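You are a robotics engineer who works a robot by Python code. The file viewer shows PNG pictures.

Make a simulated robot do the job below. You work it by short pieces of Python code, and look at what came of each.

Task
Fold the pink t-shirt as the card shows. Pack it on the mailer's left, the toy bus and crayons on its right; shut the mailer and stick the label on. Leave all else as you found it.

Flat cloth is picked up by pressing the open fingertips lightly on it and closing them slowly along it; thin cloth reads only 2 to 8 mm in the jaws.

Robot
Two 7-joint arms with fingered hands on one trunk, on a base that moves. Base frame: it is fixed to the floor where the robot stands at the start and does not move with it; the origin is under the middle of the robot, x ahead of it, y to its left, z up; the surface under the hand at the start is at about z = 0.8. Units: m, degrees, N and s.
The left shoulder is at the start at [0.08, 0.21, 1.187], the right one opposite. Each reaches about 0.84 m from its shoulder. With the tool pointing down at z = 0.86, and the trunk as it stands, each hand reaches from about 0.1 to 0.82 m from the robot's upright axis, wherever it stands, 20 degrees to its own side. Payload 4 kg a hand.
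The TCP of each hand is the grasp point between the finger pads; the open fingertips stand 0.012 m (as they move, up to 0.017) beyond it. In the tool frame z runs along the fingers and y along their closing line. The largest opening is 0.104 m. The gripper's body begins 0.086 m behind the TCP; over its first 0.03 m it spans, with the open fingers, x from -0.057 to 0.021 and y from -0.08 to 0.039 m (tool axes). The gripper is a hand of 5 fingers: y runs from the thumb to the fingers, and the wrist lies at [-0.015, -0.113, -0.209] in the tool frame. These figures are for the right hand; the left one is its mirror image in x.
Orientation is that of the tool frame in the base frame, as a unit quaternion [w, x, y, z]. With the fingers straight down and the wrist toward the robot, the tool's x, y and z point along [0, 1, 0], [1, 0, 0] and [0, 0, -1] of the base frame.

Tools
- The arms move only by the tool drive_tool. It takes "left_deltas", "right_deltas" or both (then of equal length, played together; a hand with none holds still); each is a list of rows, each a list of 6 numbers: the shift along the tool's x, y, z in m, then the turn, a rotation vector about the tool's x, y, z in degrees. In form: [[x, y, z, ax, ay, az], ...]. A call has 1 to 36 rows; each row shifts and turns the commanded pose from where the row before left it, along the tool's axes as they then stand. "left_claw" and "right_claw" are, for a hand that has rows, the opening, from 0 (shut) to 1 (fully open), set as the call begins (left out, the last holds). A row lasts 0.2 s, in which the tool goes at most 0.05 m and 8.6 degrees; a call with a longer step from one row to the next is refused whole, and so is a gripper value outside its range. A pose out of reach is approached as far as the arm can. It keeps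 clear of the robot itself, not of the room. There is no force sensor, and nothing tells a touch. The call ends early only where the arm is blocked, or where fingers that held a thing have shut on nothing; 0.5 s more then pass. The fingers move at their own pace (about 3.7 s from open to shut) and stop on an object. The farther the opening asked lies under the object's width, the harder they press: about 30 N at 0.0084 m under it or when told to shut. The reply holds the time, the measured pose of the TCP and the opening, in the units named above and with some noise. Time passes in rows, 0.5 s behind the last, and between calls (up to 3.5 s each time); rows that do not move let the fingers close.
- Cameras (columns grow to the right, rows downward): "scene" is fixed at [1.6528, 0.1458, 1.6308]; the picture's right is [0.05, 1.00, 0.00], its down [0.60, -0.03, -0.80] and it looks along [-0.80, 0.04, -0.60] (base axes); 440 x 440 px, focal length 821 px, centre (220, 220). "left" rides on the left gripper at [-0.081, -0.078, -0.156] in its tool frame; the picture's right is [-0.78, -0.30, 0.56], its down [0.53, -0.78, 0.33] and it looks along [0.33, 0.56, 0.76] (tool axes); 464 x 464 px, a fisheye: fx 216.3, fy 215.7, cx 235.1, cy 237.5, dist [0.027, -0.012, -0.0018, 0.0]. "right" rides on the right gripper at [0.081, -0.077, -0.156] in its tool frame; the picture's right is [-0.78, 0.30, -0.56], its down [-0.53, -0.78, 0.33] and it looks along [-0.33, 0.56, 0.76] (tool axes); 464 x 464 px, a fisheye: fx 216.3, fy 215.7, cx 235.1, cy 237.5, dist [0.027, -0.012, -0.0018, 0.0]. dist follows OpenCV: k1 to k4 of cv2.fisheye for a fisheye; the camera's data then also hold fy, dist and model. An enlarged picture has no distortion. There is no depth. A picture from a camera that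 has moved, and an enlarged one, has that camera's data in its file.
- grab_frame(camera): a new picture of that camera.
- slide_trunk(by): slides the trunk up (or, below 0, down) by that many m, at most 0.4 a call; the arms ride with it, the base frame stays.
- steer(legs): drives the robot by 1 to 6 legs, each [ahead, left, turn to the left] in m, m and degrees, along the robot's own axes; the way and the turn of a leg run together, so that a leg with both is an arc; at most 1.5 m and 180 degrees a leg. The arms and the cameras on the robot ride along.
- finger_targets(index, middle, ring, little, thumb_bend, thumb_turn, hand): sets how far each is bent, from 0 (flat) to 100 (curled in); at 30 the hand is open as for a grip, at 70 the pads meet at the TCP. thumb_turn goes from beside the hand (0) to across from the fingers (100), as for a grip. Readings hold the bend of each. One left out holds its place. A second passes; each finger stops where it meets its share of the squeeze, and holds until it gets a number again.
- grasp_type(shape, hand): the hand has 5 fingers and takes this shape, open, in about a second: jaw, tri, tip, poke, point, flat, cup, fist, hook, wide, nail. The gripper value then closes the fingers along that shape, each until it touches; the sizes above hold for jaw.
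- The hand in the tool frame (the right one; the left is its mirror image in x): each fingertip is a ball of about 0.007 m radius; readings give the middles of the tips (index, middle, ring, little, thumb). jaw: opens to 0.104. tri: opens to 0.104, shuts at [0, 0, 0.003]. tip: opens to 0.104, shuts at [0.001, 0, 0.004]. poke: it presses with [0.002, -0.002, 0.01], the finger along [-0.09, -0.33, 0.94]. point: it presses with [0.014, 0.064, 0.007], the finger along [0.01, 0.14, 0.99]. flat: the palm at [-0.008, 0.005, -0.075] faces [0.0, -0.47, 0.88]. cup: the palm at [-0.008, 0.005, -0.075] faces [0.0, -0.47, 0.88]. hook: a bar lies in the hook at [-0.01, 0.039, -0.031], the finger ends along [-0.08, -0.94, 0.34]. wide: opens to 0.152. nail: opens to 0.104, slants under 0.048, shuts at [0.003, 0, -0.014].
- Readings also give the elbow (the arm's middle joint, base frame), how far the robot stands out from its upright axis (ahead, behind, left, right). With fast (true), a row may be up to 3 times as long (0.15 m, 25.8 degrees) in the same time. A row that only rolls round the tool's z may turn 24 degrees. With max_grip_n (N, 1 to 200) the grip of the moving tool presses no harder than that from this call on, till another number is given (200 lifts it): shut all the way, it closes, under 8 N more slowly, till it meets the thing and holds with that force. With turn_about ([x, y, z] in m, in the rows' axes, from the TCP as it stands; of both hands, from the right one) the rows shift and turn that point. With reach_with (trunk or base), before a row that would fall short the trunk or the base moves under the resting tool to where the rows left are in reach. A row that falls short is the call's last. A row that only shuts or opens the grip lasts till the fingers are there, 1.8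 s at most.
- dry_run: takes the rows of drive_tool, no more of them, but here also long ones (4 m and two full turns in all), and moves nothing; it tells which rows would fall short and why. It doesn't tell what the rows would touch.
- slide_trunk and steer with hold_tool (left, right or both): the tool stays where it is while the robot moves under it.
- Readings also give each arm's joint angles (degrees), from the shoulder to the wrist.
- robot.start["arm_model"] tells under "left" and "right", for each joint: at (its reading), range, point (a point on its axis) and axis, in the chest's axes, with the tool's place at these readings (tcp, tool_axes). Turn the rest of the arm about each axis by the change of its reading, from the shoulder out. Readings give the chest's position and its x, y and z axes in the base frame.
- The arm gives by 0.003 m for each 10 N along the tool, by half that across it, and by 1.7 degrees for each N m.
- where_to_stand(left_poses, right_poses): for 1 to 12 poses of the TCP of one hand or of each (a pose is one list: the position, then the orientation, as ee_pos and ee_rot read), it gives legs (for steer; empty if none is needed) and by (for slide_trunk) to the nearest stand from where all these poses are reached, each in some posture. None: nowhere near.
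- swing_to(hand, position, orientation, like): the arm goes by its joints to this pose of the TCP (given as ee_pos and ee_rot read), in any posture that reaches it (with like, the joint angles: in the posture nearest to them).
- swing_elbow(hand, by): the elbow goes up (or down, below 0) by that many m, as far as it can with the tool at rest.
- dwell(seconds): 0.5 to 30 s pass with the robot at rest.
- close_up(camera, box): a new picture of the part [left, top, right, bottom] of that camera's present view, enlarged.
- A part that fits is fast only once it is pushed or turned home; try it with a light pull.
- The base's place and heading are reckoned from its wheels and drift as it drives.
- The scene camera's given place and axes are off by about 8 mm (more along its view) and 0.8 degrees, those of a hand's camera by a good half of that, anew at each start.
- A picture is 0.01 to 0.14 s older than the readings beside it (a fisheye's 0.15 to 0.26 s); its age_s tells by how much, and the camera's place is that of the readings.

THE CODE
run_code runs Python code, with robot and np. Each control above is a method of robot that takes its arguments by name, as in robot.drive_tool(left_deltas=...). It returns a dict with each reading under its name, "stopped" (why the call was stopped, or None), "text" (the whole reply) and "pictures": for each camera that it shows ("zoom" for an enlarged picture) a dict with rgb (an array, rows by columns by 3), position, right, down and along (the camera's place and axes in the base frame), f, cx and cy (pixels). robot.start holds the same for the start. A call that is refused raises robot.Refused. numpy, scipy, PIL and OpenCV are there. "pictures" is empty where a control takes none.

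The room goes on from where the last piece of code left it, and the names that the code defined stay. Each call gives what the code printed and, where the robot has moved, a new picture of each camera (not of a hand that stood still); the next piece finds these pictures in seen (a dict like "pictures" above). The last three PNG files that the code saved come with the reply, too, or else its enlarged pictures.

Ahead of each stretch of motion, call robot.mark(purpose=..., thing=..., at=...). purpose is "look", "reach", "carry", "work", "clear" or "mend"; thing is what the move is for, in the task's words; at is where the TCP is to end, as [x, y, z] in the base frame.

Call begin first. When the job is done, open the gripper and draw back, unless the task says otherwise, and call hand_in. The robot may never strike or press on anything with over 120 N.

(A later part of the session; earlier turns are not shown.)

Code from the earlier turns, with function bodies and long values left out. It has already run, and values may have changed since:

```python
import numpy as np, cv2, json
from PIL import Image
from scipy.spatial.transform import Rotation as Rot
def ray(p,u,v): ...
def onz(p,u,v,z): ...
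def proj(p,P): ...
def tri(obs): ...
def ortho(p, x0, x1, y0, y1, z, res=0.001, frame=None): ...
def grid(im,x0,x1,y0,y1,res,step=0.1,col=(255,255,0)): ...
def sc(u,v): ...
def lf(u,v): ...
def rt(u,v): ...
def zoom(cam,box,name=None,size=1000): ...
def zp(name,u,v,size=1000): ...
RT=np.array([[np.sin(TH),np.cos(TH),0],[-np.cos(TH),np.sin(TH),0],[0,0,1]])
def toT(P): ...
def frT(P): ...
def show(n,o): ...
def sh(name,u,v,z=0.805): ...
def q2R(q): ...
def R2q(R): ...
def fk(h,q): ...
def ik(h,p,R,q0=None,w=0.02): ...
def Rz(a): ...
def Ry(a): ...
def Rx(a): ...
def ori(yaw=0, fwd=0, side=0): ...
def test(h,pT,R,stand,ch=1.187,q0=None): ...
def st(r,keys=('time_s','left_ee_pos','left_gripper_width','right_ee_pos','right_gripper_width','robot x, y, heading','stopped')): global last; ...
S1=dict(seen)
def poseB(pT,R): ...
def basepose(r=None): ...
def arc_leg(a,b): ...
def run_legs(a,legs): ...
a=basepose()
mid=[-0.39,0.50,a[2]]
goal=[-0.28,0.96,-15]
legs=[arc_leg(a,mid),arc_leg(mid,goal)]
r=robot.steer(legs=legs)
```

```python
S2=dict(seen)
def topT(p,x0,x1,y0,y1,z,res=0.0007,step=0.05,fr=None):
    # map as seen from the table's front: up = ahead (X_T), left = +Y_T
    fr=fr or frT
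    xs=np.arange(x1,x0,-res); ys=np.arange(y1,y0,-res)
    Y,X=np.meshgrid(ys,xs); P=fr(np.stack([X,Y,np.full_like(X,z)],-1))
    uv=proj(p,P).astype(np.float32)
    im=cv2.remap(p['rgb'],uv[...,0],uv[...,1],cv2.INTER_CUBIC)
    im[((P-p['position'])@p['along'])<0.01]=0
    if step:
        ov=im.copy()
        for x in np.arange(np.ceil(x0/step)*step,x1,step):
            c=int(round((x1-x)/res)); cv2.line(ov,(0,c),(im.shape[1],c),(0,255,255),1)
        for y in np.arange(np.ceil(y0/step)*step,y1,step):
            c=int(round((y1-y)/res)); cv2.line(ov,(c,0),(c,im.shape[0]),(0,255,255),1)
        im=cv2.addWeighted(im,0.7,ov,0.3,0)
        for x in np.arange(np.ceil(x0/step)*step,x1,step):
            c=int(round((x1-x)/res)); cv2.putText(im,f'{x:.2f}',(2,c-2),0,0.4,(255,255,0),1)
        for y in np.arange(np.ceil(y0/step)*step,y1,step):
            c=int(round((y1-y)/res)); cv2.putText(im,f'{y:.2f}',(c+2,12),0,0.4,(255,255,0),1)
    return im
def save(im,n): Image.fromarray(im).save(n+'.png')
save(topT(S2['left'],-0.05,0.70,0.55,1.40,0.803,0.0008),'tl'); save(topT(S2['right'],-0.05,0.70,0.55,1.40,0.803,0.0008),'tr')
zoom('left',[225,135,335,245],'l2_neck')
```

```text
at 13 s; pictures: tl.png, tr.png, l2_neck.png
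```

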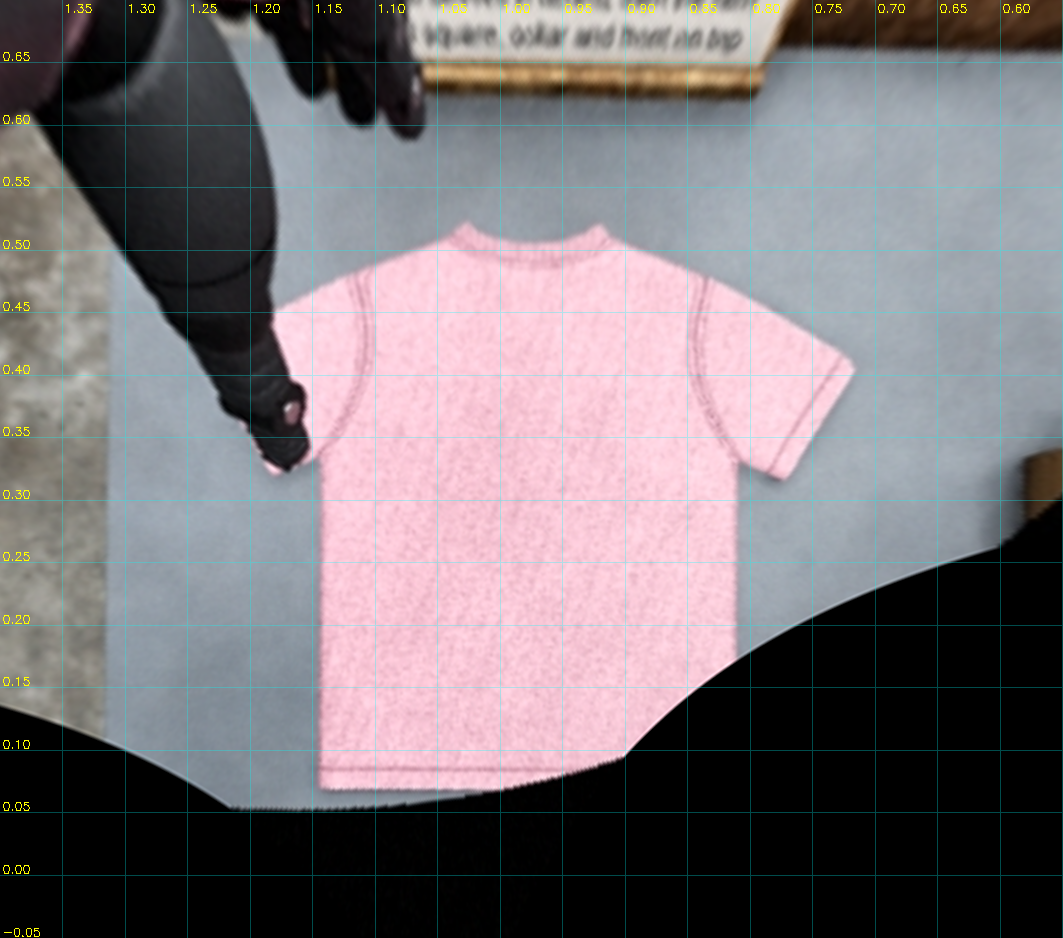

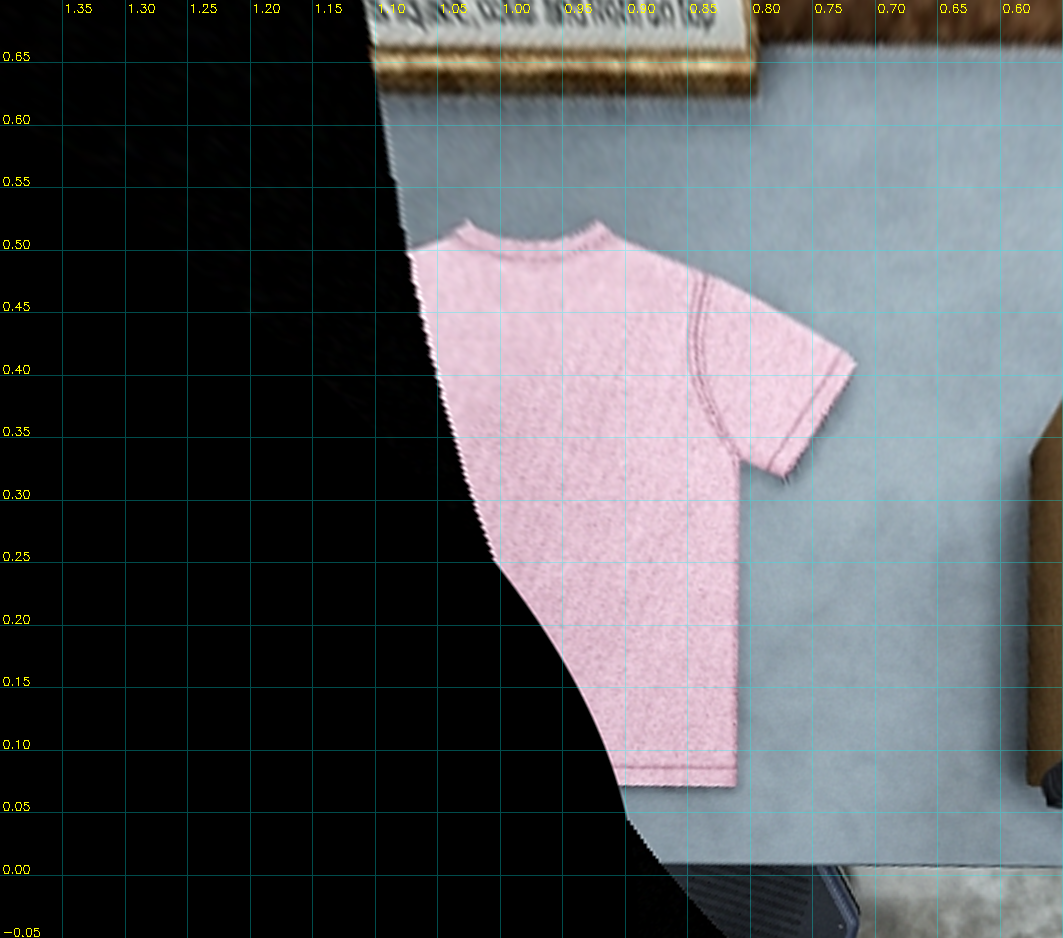

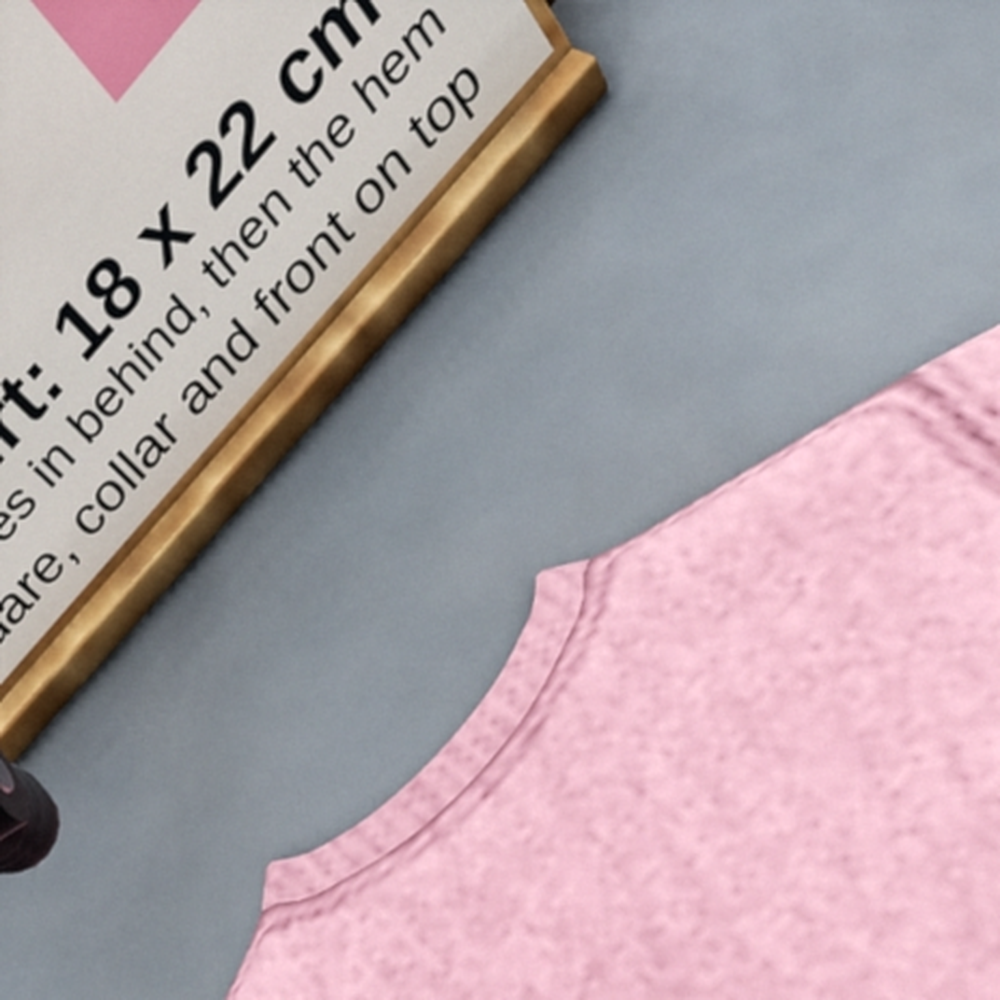

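```python
from scipy.spatial.transform import Slerp
from scipy.interpolate import PchipInterpolator, CubicSpline
CMD={}
def meas(h,r=None):
    r=r or last; return toT(r[h+'_ee_pos']), RT.T@q2R(r[h+'_ee_rot'])
def sync(h=None):
    for k in ([h] if h else ['left','right']): CMD[k]=meas(k)
sync()
def ease(n,mode='both'):
    t=np.linspace(0,1,n+1)[1:]
    if mode=='lin': return t
    if mode=='in': v=np.minimum(1,(np.arange(n)+1)/3.0)
    elif mode=='out': v=np.minimum(1,(n-np.arange(n))/3.0)
    else: v=np.minimum(1,np.minimum((np.arange(n)+1),(n-np.arange(n)))/3.0)
    return np.cumsum(v)/v.sum()
def path(h,wps,n,mode='both',start=None,knots=None):
    # smooth path through waypoints (p,R) in T; returns list of poses
    p0,Rr=start or CMD[h]; P=[np.array(p0)]+[np.array(w[0],float) for w in wps]; Rs=[Rr]
    for w in wps: Rs.append(Rs[-1] if w[1] is None else w[1])
    if knots is None:
        d=[max(np.linalg.norm(P[i+1]-P[i])/0.05,np.degrees(np.linalg.norm(Rot.from_matrix(Rs[i].T@Rs[i+1]).as_rotvec()))/8.6,1e-3) for i in range(len(wps))]
        s=np.r_[0,np.cumsum(d)]/np.sum(d)
    else: s=np.r_[0,knots]
    f=PchipInterpolator(s,np.array(P)); sl=Slerp(s,Rot.from_matrix(np.array(Rs)))
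    return [(f(t),sl(min(t,s[-1])).as_matrix()) for t in ease(n,mode)]
def rows_of(h,poses,start=None):
    p,R=start or CMD[h]; out=[]
    for q,Q in poses:
        out.append([float(v) for v in np.r_[R.T@(q-p),np.degrees(Rot.from_matrix(R.T@Q).as_rotvec())]]); p,R=q,Q
    return out
def tipsT(h,r=None):
    p,R=meas(h,r); return p+np.array((r or last)[h+'_fingertips'])@R.T
def go(left=None,right=None,lc=None,rc=None,dry=False,quiet=False,**kw):
    global last
    a={}; n=max(len(left or []),len(right or []))
    for h,ps,c in (('left',left,lc),('right',right,rc)):
        if ps:
            ps=list(ps)+[ps[-1]]*(n-len(ps)); rw=rows_of(h,ps); a[h+'_deltas']=rw
            m=np.array(rw); 
            if dry: print(h,'rows',len(rw),'max step %.3f %.1f'%(np.linalg.norm(m[:,:3],axis=1).max(),np.linalg.norm(m[:,3:],axis=1).max()))
            if c is not None and not dry: a[h+'_claw']=float(c)
    if dry:
        r=robot.dry_run(**a); print(r['text']); return r
    r=robot.drive_tool(**a,**kw); last=r
    for h,ps in (('left',left),('right',right)):
        if ps:
            CMD[h]=ps[-1]; p,R=meas(h)
            if not quiet: print(h,'at',p,'err mm',np.round((p-CMD[h][0])*1000,1),'deg %.1f'%np.degrees(np.linalg.norm(Rot.from_matrix(R.T@CMD[h][1]).as_rotvec())),'w',r[h+'_gripper_width'],'bend',r[h+'_bend'])
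    if r['stopped']: print('STOPPED',r['stopped'])
    return r
def hold(h,n): return [CMD[h]]*n
def mark(purpose,thing,pT): robot.mark(purpose=purpose,thing=thing,at=[float(v) for v in frT(pT)])
print(CMD['left'][0],CMD['right'][0])
B=basepose()
for fw in [5,10,15,20]:
    test('left',[0.405,1.205,0.815],ori(-90,fw),B); test('left',[0.405,0.745,0.815],ori(-90,fw),B)
L=path('left',[([0.405,1.205,0.855],ori(-90,12))],20)
Rr=path('right',[([0.10,0.90,0.95],ori(40,0)),([0.09,1.125,0.855],ori(90,0))],20)
go(L,Rr,dry=True)
```

```text
[0.3378 1.0548 1.0254] [0.1291 0.6282 0.995 ]
left [0.405 1.205 0.815] err 0.000 0.0 [  42.   66.  -30.   18.   64.  -89. -111.] elbow [0.11 1.24 1.05] wrist [0.4  1.32 1.02]
left [0.405 0.745 0.815] err 0.007 2.2 [ -9.  72. -26.   5.  61. -57. -78.] elbow [0.13 1.01 1.08] wrist [0.39 0.86 1.03]
left [0.405 1.205 0.815] err 0.000 0.0 [  46.   61.  -33.   29.   66.  -88. -109.] elbow [0.09 1.26 1.03] wrist [0.38 1.32 1.02]
left [0.405 0.745 0.815] err 0.000 0.0 [ -9.  72. -28.   5.  62. -54. -80.] elbow [0.13 1.01 1.08] wrist [0.38 0.86 1.02]
left [0.405 1.205 0.815] err 0.000 0.0 [  49.   56.  -34.   38.   67.  -85. -110.] elbow [0.07 1.26 1.01] wrist [0.37 1.32 1.02]
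left [0.405 0.745 0.815] err 0.000 0.0 [ -5.  65. -37.  21.  62. -52. -73.] elbow [0.12 1.04 1.05] wrist [0.37 0.86 1.02]
left [0.405 1.205 0.815] err 0.000 0.0 [  52.   53.  -35.   44.   68.  -83. -111.] elbow [0.05 1.26 0.99] wrist [0.35 1.32 1.02]
left [0.405 0.745 0.815] err 0.000 0.0 [ -2.  61. -43.  30.  60. -49. -68.] elbow [0.12 1.05 1.03] wrist [0.35 0.86 1.02]
left rows 20 max step 0.013 4.1
right rows 20 max step 0.030 5.9
every row is in reach
left fingertips at the last pose, as now bent (base frame): [[1.538, 0.189, 0.851], [1.541, 0.172, 0.854], [1.543, 0.156, 0.861], [1.548, 0.147, 0.883], [1.654, 0.208, 0.853]]
right fingertips at the last pose, as now bent (base frame): [[1.508, 0.505, 0.852], [1.513, 0.489, 0.851], [1.516, 0.472, 0.855], [1.517, 0.457, 0.874], [1.395, 0.475, 0.853]]
at 13 s; pictures: scene
```

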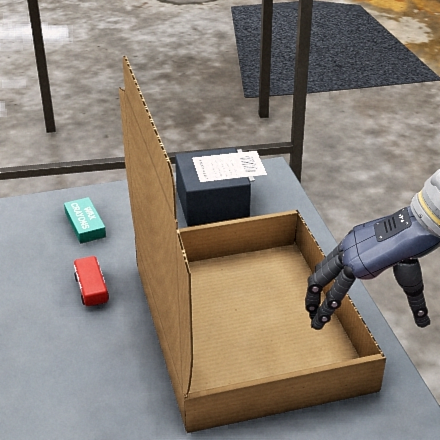

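```python
mark('reach','pink t-shirt (left sleeve and hem corner)',[0.405,1.205,0.815])
L=path('left',[([0.405,1.205,0.85],ori(-90,10))],18)
Rr=path('right',[([0.10,0.90,0.95],ori(40,0)),([0.09,1.125,0.85],ori(90,0))],18)
r=go(L,Rr,lc=0.39,rc=0.39)
print(r['left_fingertips'],r['right_fingertips']); print(tipsT('left'),tipsT('right'), r['chest position'])
```

```text
left at [0.4044 1.2054 0.8499] err mm [-0.6  0.4 -0.1] deg 0.2 w 0.0398 bend [54.0, 54.0, 54.0, 55.0, 55.0, 100.0]
right at [0.0905 1.1254 0.8504] err mm [0.5 0.4 0.4] deg 0.3 w 0.0398 bend [54.0, 54.0, 54.0, 55.0, 55.0, 100.0]
[[-0.0056, 0.0267, 0.0039], [0.0111, 0.0275, 0.0039], [0.0273, 0.028, -0.0004], [0.042, 0.0298, -0.0118], [-0.0004, -0.0284, 0.0025]] [[0.0065, 0.0272, 0.0044], [-0.0105, 0.0284, 0.0037], [-0.0279, 0.0278, 0.0003], [-0.0418, 0.0302, -0.0117], [-0.0002, -0.0282, 0.0033]]
[[0.3996 1.1786 0.8452]
 [0.416  1.1778 0.8481]
 [0.4312 1.1773 0.8551]
 [0.4437 1.1756 0.8689]
 [0.4045 1.2337 0.8473]] [[0.0841 1.1526 0.8461]
 [0.1011 1.1537 0.8467]
 [0.1185 1.1531 0.8501]
 [0.1324 1.1554 0.8621]
 [0.0905 1.0972 0.8471]] [1.2077, 0.7929, 1.1873]
at 18 s; pictures: scene, right, left
```

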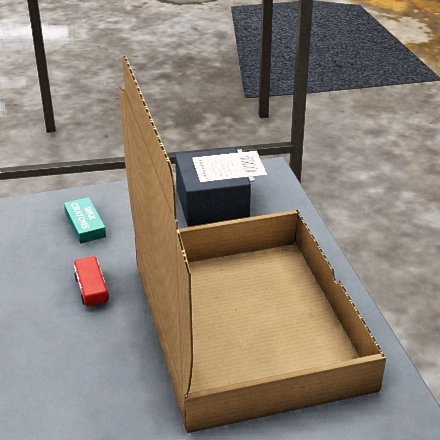

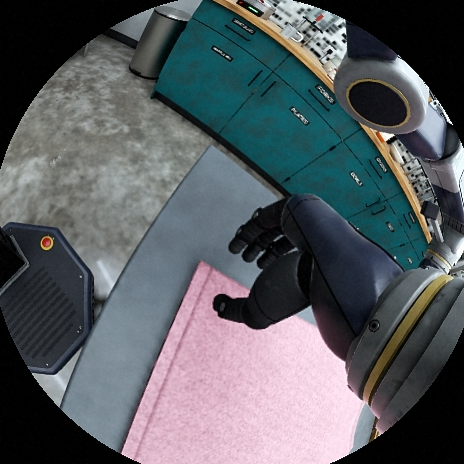

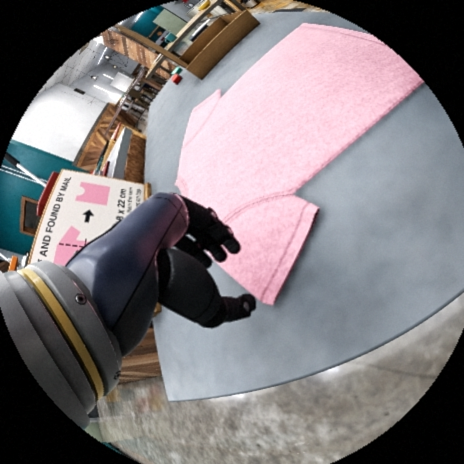

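```python
S3=dict(seen); R3=last
def overlay(z,h,name,r=None,extra=[]):
    im=np.array(Image.fromarray(z['rgb']).resize((1000,1000),Image.LANCZOS)); s=1000/z['rgb'].shape[0]
    for t in tipsT(h,r):
        P=frT(t); uv=(proj(z,P)+.5)*s-.5; d=(P-z['position'])@z['along']
        cv2.circle(im,(int(uv[0]),int(uv[1])),int(0.007*z['f']*s/d),(0,255,0),1)
    for t in extra:
        uv=(proj(z,frT(t))+.5)*s-.5; cv2.drawMarker(im,(int(uv[0]),int(uv[1])),(255,0,0),cv2.MARKER_CROSS,14,1)
    save(im,name)
z=zoom('left',[190,180,330,320],'l3'); overlay(z,'left','l3',extra=[[0.406,1.237,0.803],[0.317,1.181,0.803],[0.332,1.143,0.803]])
z=zoom('right',[170,205,290,325],'r3'); overlay(z,'right','r3',extra=[[0.07,1.144,0.803]])
a=topT(S3['left'],0.0,0.56,0.68,1.34,0.803,0.0008); b=topT(S3['right'],0.0,0.56,0.68,1.34,0.803,0.0008)
save(np.hstack([a,b]),'t3')
```

```text
at 18 s; pictures: l3.png, r3.png, t3.png
```

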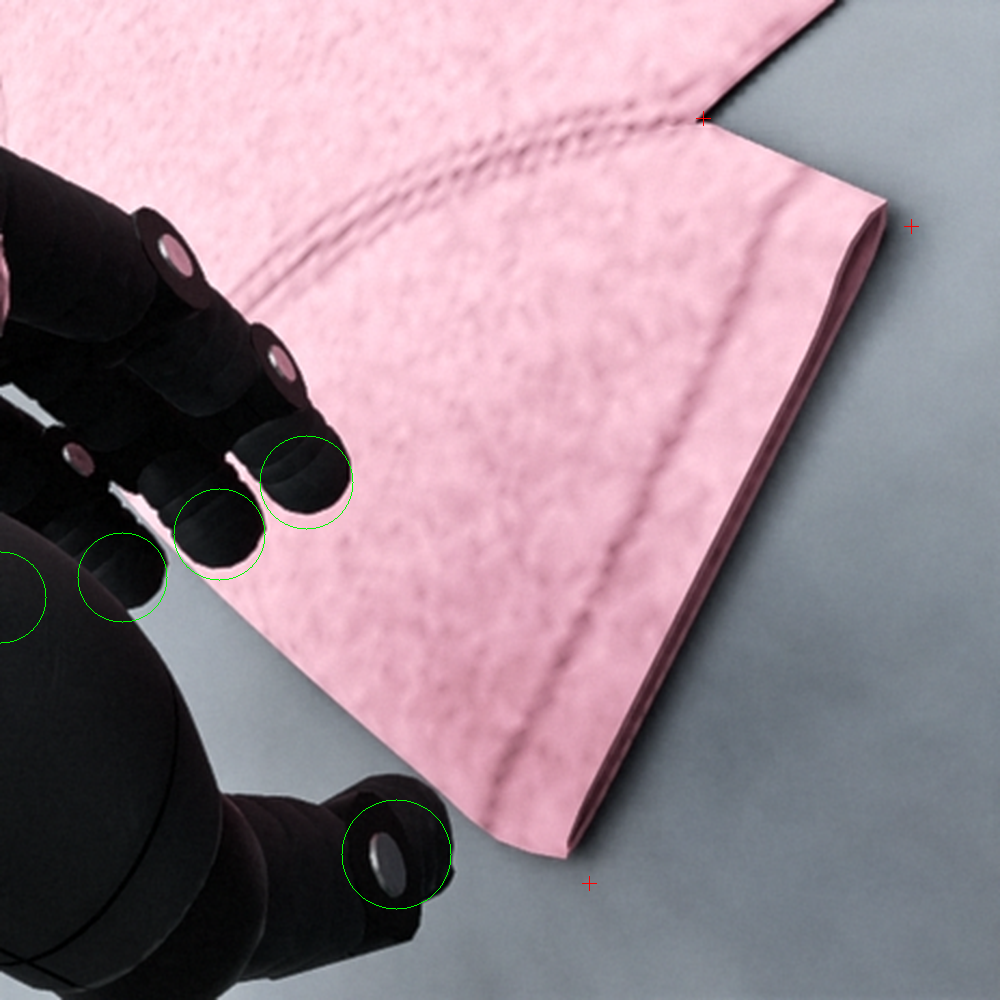

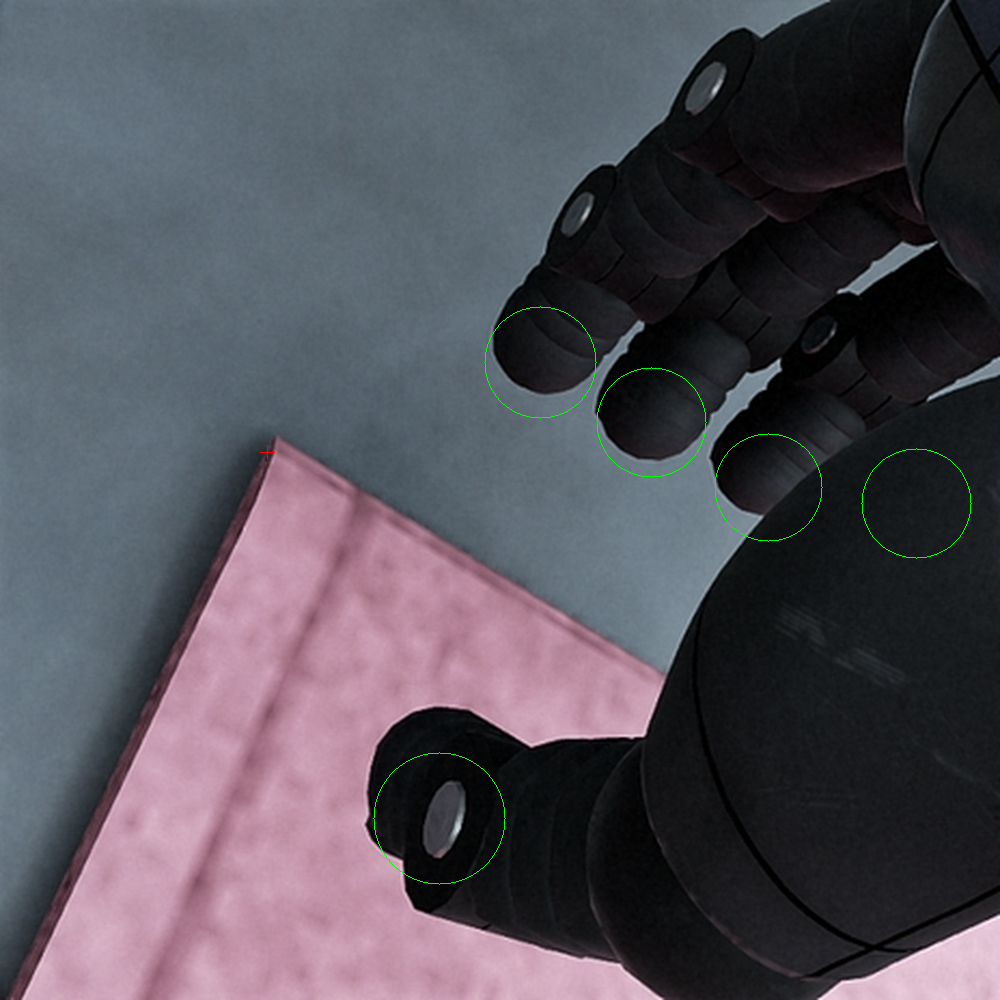

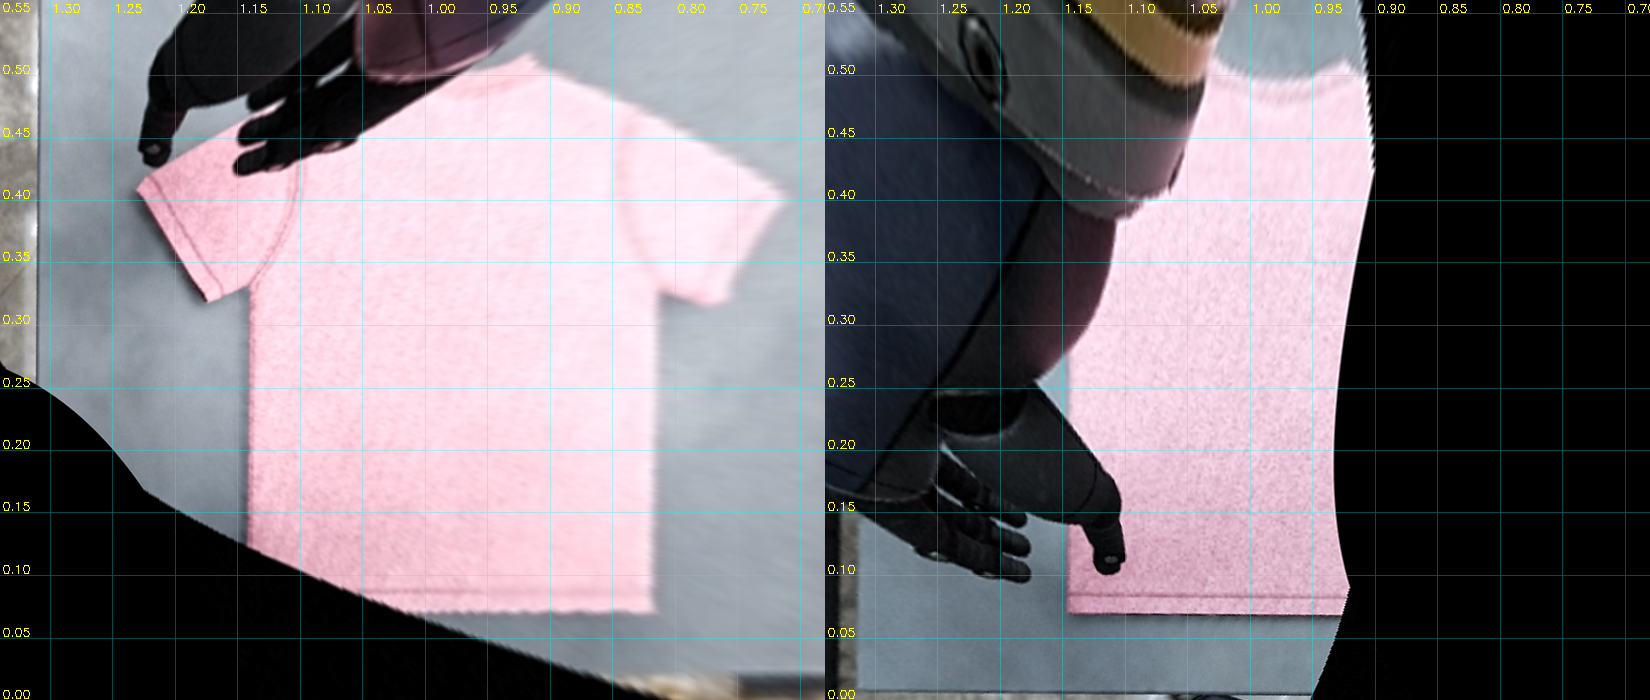

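```python
L=path('left',[([0.403,1.197,0.822],ori(-90,10,-3.5)),([0.403,1.197,0.8105],None)],7,knots=[0.55,1])
Rr=path('right',[([0.088,1.128,0.822],ori(90,0,-1)),([0.088,1.128,0.8105],None)],7,knots=[0.55,1])
r=go(L,Rr); print(tipsT('left'),tipsT('right'))
z=zoom('left',[190,180,330,320],'l3'); z=zoom('right',[160,205,290,335],'r3')
```

```text
left at [0.4023 1.1976 0.8143] err mm [-0.7  0.6  3.8] deg 0.4 w 0.041 bend [54.0, 54.0, 54.0, 55.0, 54.0, 100.0]
right at [0.0874 1.1286 0.8127] err mm [-0.6  0.6  2.2] deg 0.1 w 0.04 bend [55.0, 54.0, 54.0, 55.0, 55.0, 100.0]
[[0.3975 1.1707 0.8109]
 [0.414  1.1701 0.8139]
 [0.4291 1.17   0.821 ]
 [0.4416 1.169  0.8349]
 [0.4023 1.2258 0.8102]] [[0.0809 1.1557 0.8078]
 [0.0979 1.1569 0.8085]
 [0.1152 1.1564 0.812 ]
 [0.1291 1.159  0.8239]
 [0.0876 1.1003 0.8099]]
at 19 s; pictures: scene, right, left, l3.png, r3.png
```

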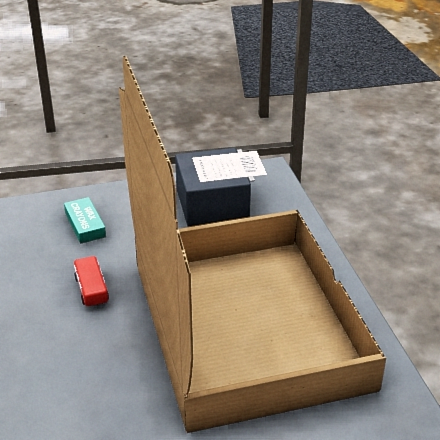

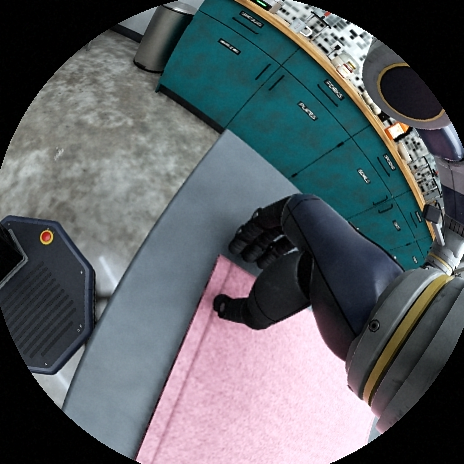

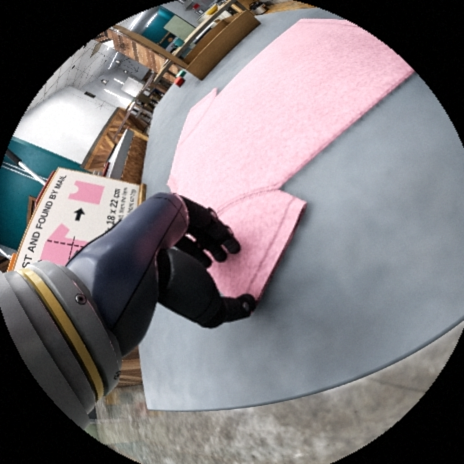

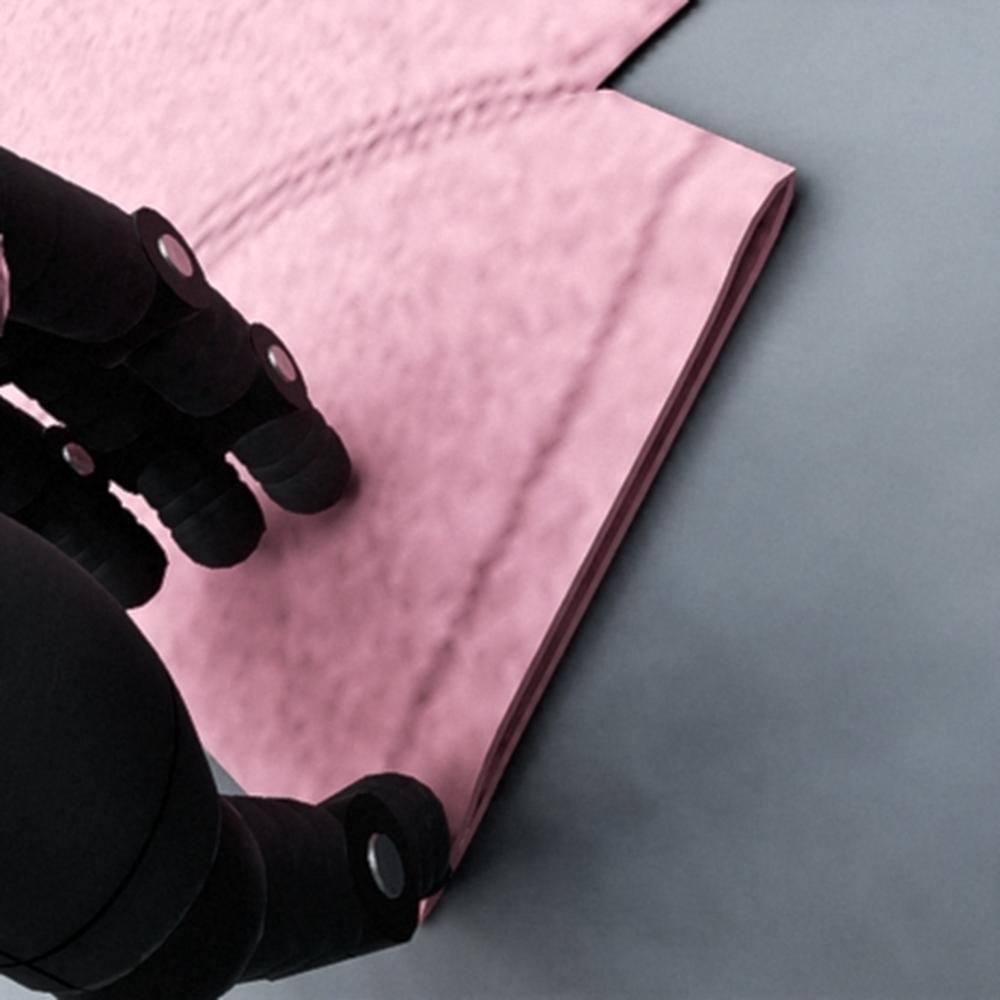

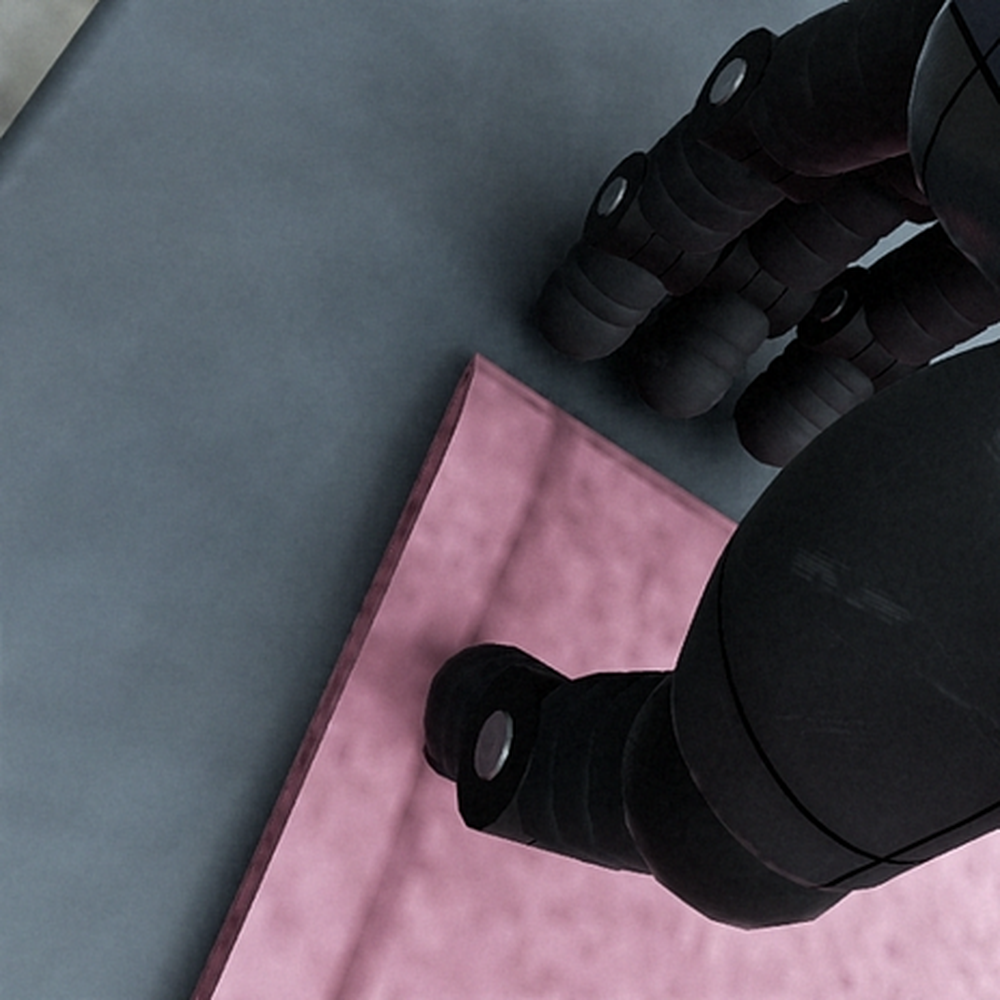

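```python
mark('work','pink t-shirt (fold the left side in)',[0.403,0.97,0.825])
L=path('left',[([0.403,1.179,0.8125],None)],7,'lin'); L+= [L[-1]]*2
Rr=path('right',[([0.088,1.111,0.8112],None)],7,'lin'); Rr+=[Rr[-1]]*2
r=go(L,Rr,lc=0,rc=0); print(tipsT('left'),tipsT('right'))
z=zoom('left',[190,180,330,320],'l3'); z=zoom('right',[160,205,290,335],'r3')
```

```text
left at [0.4024 1.1794 0.8141] err mm [-0.6  0.4  1.6] deg 0.1 w 0.0 bend [70.0, 71.0, 72.0, 72.0, 68.0, 100.0]
right at [0.088  1.1117 0.8137] err mm [-0.   0.7  2.5] deg 0.2 w 0.0 bend [68.0, 71.0, 72.0, 72.0, 70.0, 100.0]
[[0.3995 1.1772 0.8092]
 [0.4133 1.1786 0.811 ]
 [0.4294 1.18   0.8183]
 [0.4416 1.1798 0.834 ]
 [0.4035 1.1902 0.8105]] [[0.0806 1.1168 0.8089]
 [0.1009 1.1141 0.8098]
 [0.1156 1.1111 0.8139]
 [0.1311 1.1136 0.825 ]
 [0.0882 1.1041 0.8115]]
at 22 s; pictures: scene, right, left, l3.png, r3.png
```

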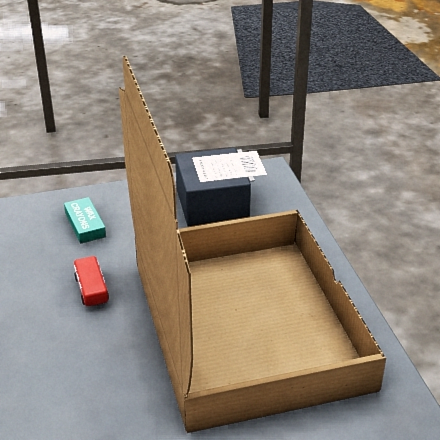

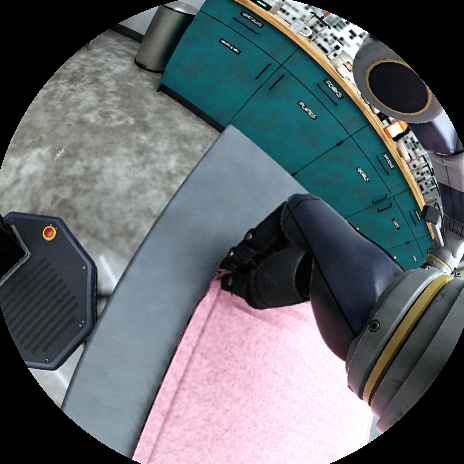

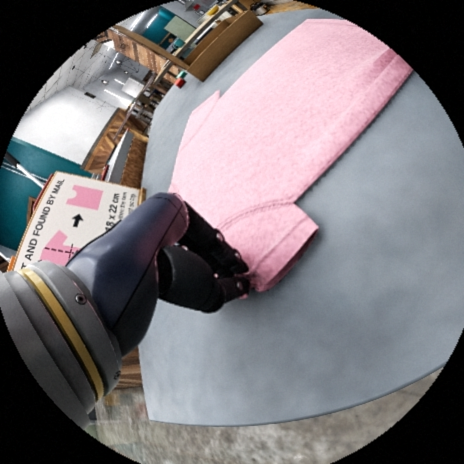

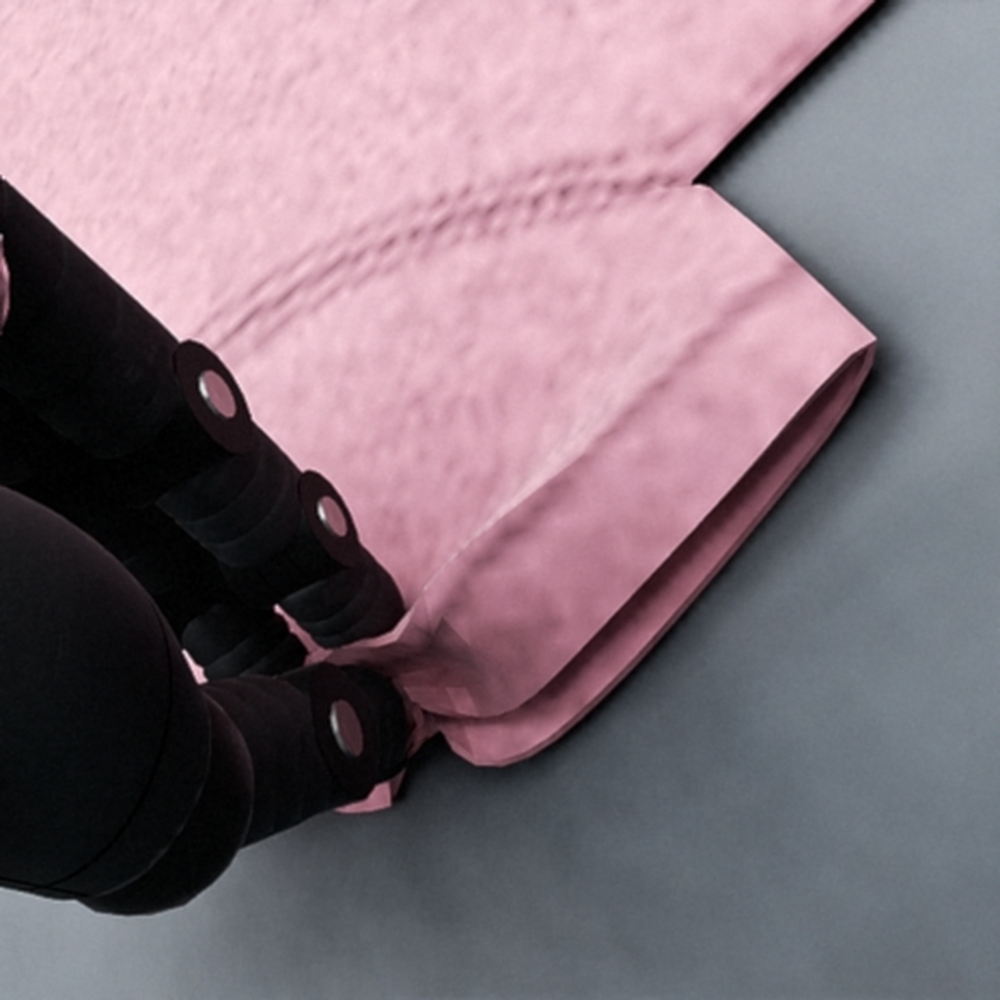

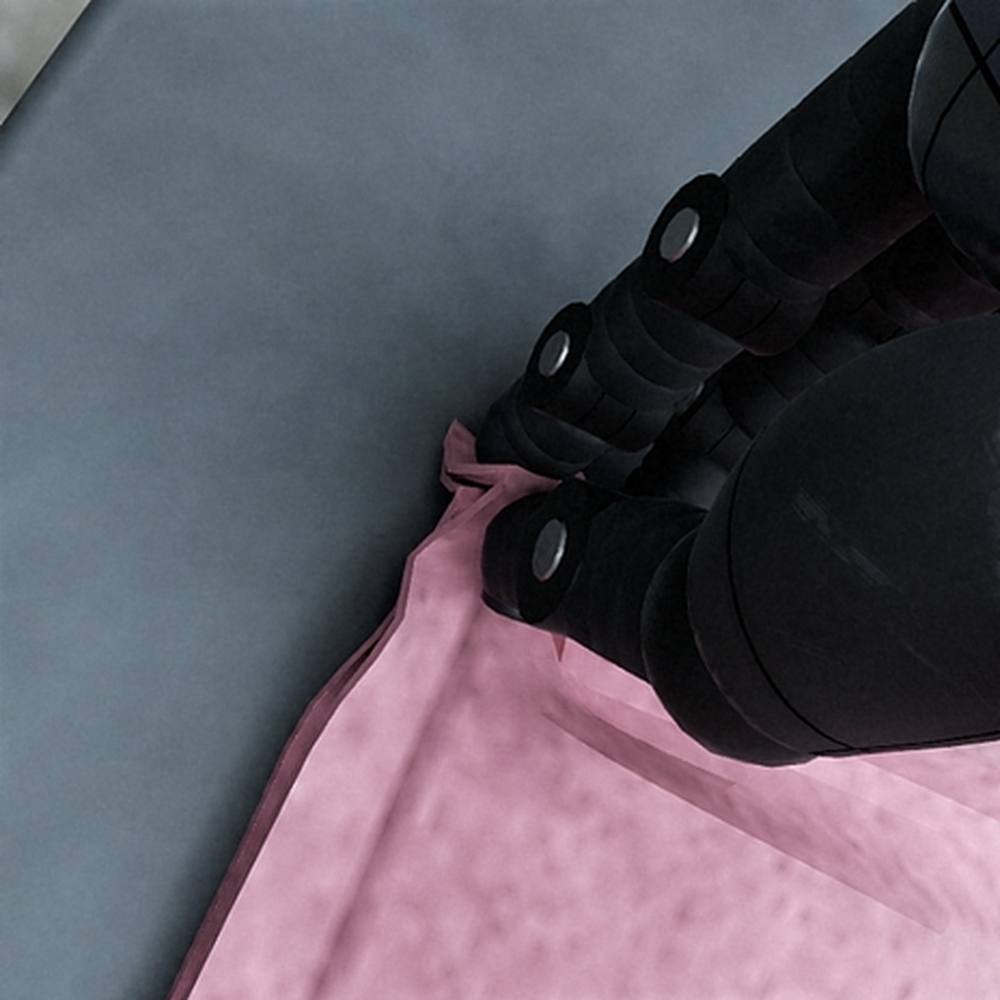

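```python
L=path('left',[([0.404,1.14,0.868],ori(-90,10,3)),([0.405,1.067,0.918],ori(-90,10,14))],10,knots=[0.5,1])
Rr=path('right',[([0.088,1.096,0.838],ori(90,0,5)),([0.088,1.064,0.856],ori(90,0,14))],10,knots=[0.5,1])
r=go(L,Rr)
z=zoom('left',[150,20,420,330],'l3'); z=zoom('right',[120,205,360,445],'r3')
```

```text
left at [0.4045 1.0668 0.9185] err mm [-0.5 -0.2  0.5] deg 0.3 w 0.0 bend [70.0, 71.0, 72.0, 72.0, 69.0, 100.0]
right at [0.0879 1.0646 0.8571] err mm [-0.1  0.6  1.1] deg 0.3 w 0.0 bend [66.0, 71.0, 72.0, 72.0, 70.0, 100.0]
at 25 s; pictures: scene, right, left, l3.png, r3.png
```

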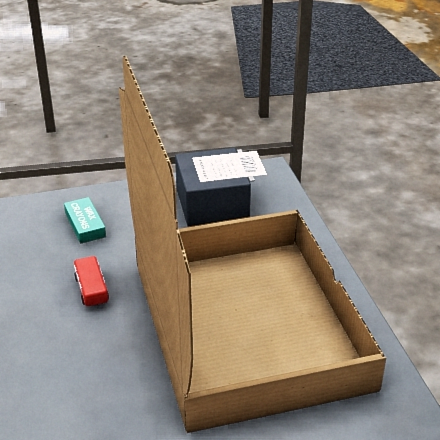

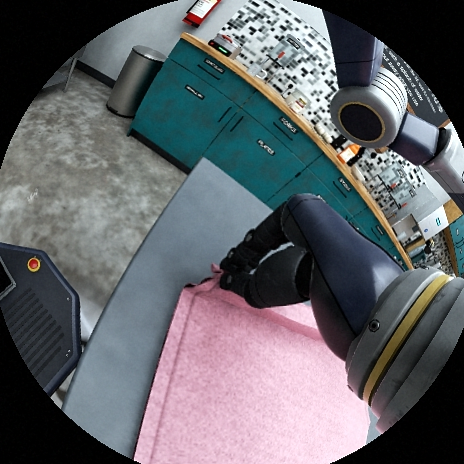

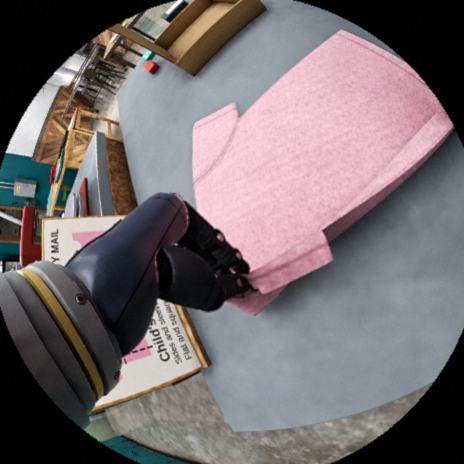

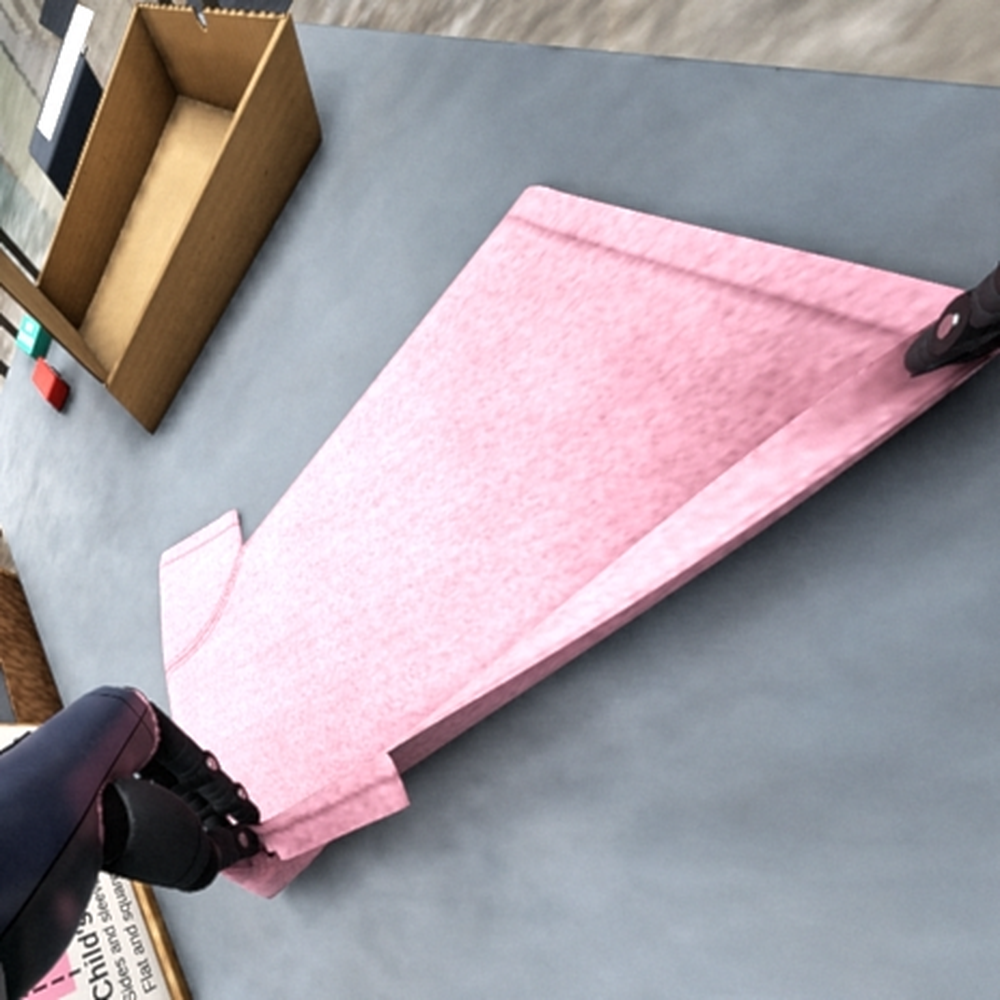

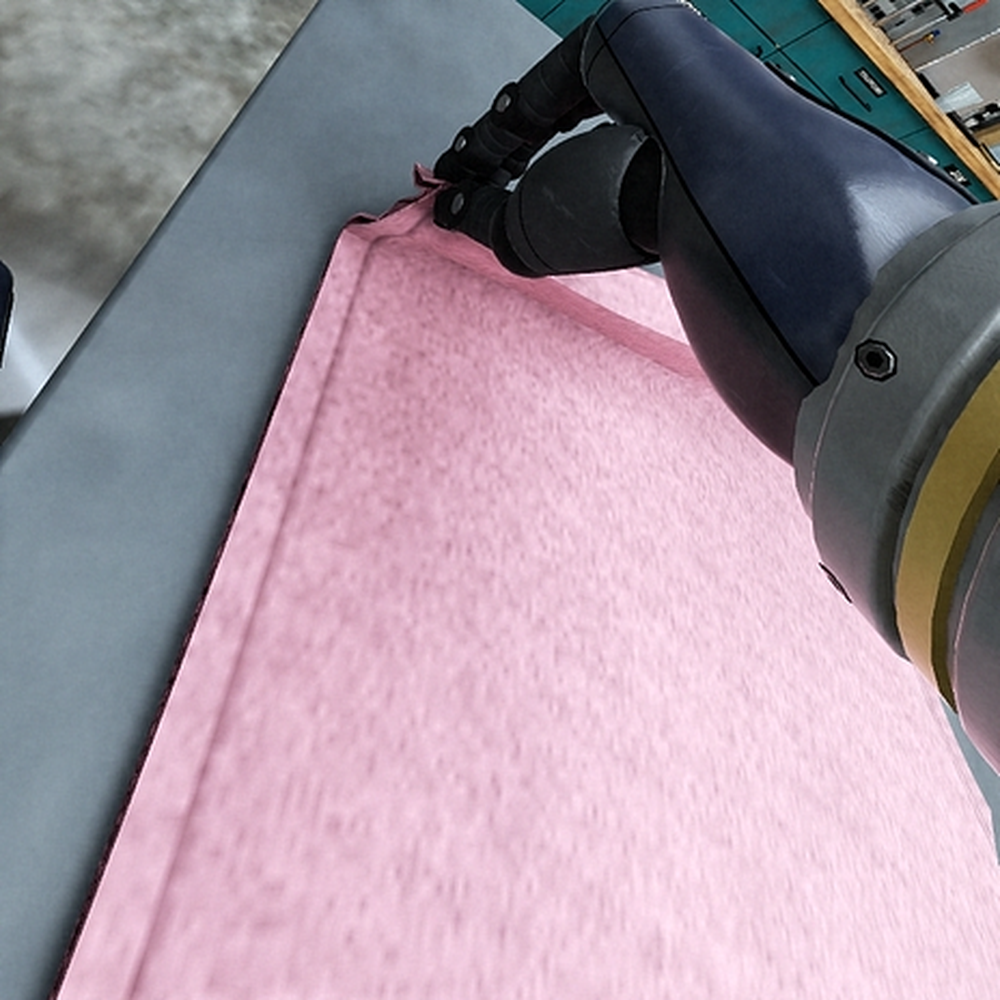

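```python
L=path('left',[([0.405,1.005,0.88],ori(-90,10,26)),([0.404,0.966,0.828],ori(-90,10,35))],10,knots=[0.5,1])
Rr=path('right',[([0.088,1.041,0.846],ori(90,0,26)),([0.088,1.026,0.826],ori(90,0,35))],10,knots=[0.5,1])
go(L,Rr,dry=True)
r=go(L,Rr)
z=zoom('left',[150,60,420,330],'l3'); z=zoom('right',[120,205,330,415],'r3')
save(np.hstack([topT(r['pictures'][c],0.0,0.56,0.68,1.24,0.805,0.0008) for c in ('left','right')]),'t3')
```

```text
left rows 10 max step 0.019 3.0
right rows 10 max step 0.007 3.0
every row is in reach
left fingertips at the last pose, as now bent (base frame): [[1.361, 0.153, 0.822], [1.365, 0.137, 0.826], [1.365, 0.121, 0.831], [1.359, 0.106, 0.843], [1.371, 0.149, 0.831]]
right fingertips at the last pose, as now bent (base frame): [[1.362, 0.477, 0.826], [1.362, 0.462, 0.825], [1.361, 0.441, 0.827], [1.359, 0.426, 0.838], [1.351, 0.469, 0.82]]
left at [0.4036 0.9658 0.8283] err mm [-0.4 -0.2  0.3] deg 0.3 w 0.0 bend [70.0, 71.0, 72.0, 72.0, 69.0, 100.0]
right at [0.088  1.0257 0.8274] err mm [-0.  -0.3  1.4] deg 0.1 w 0.0 bend [67.0, 71.0, 72.0, 72.0, 70.0, 100.0]
Traceback (most recent call last):
  File "code21", line 7, in <module>
    save(np.hstack([topT(r['pictures'][c],0.0,0.56,0.68,1.24,0.805,0.0008) for c in ('left','right')]),'t3')
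                         ~~~~~~~~~~~~~^^^
KeyError: 'left'
at 27 s; pictures: scene, right, left, l3.png, r3.png
```

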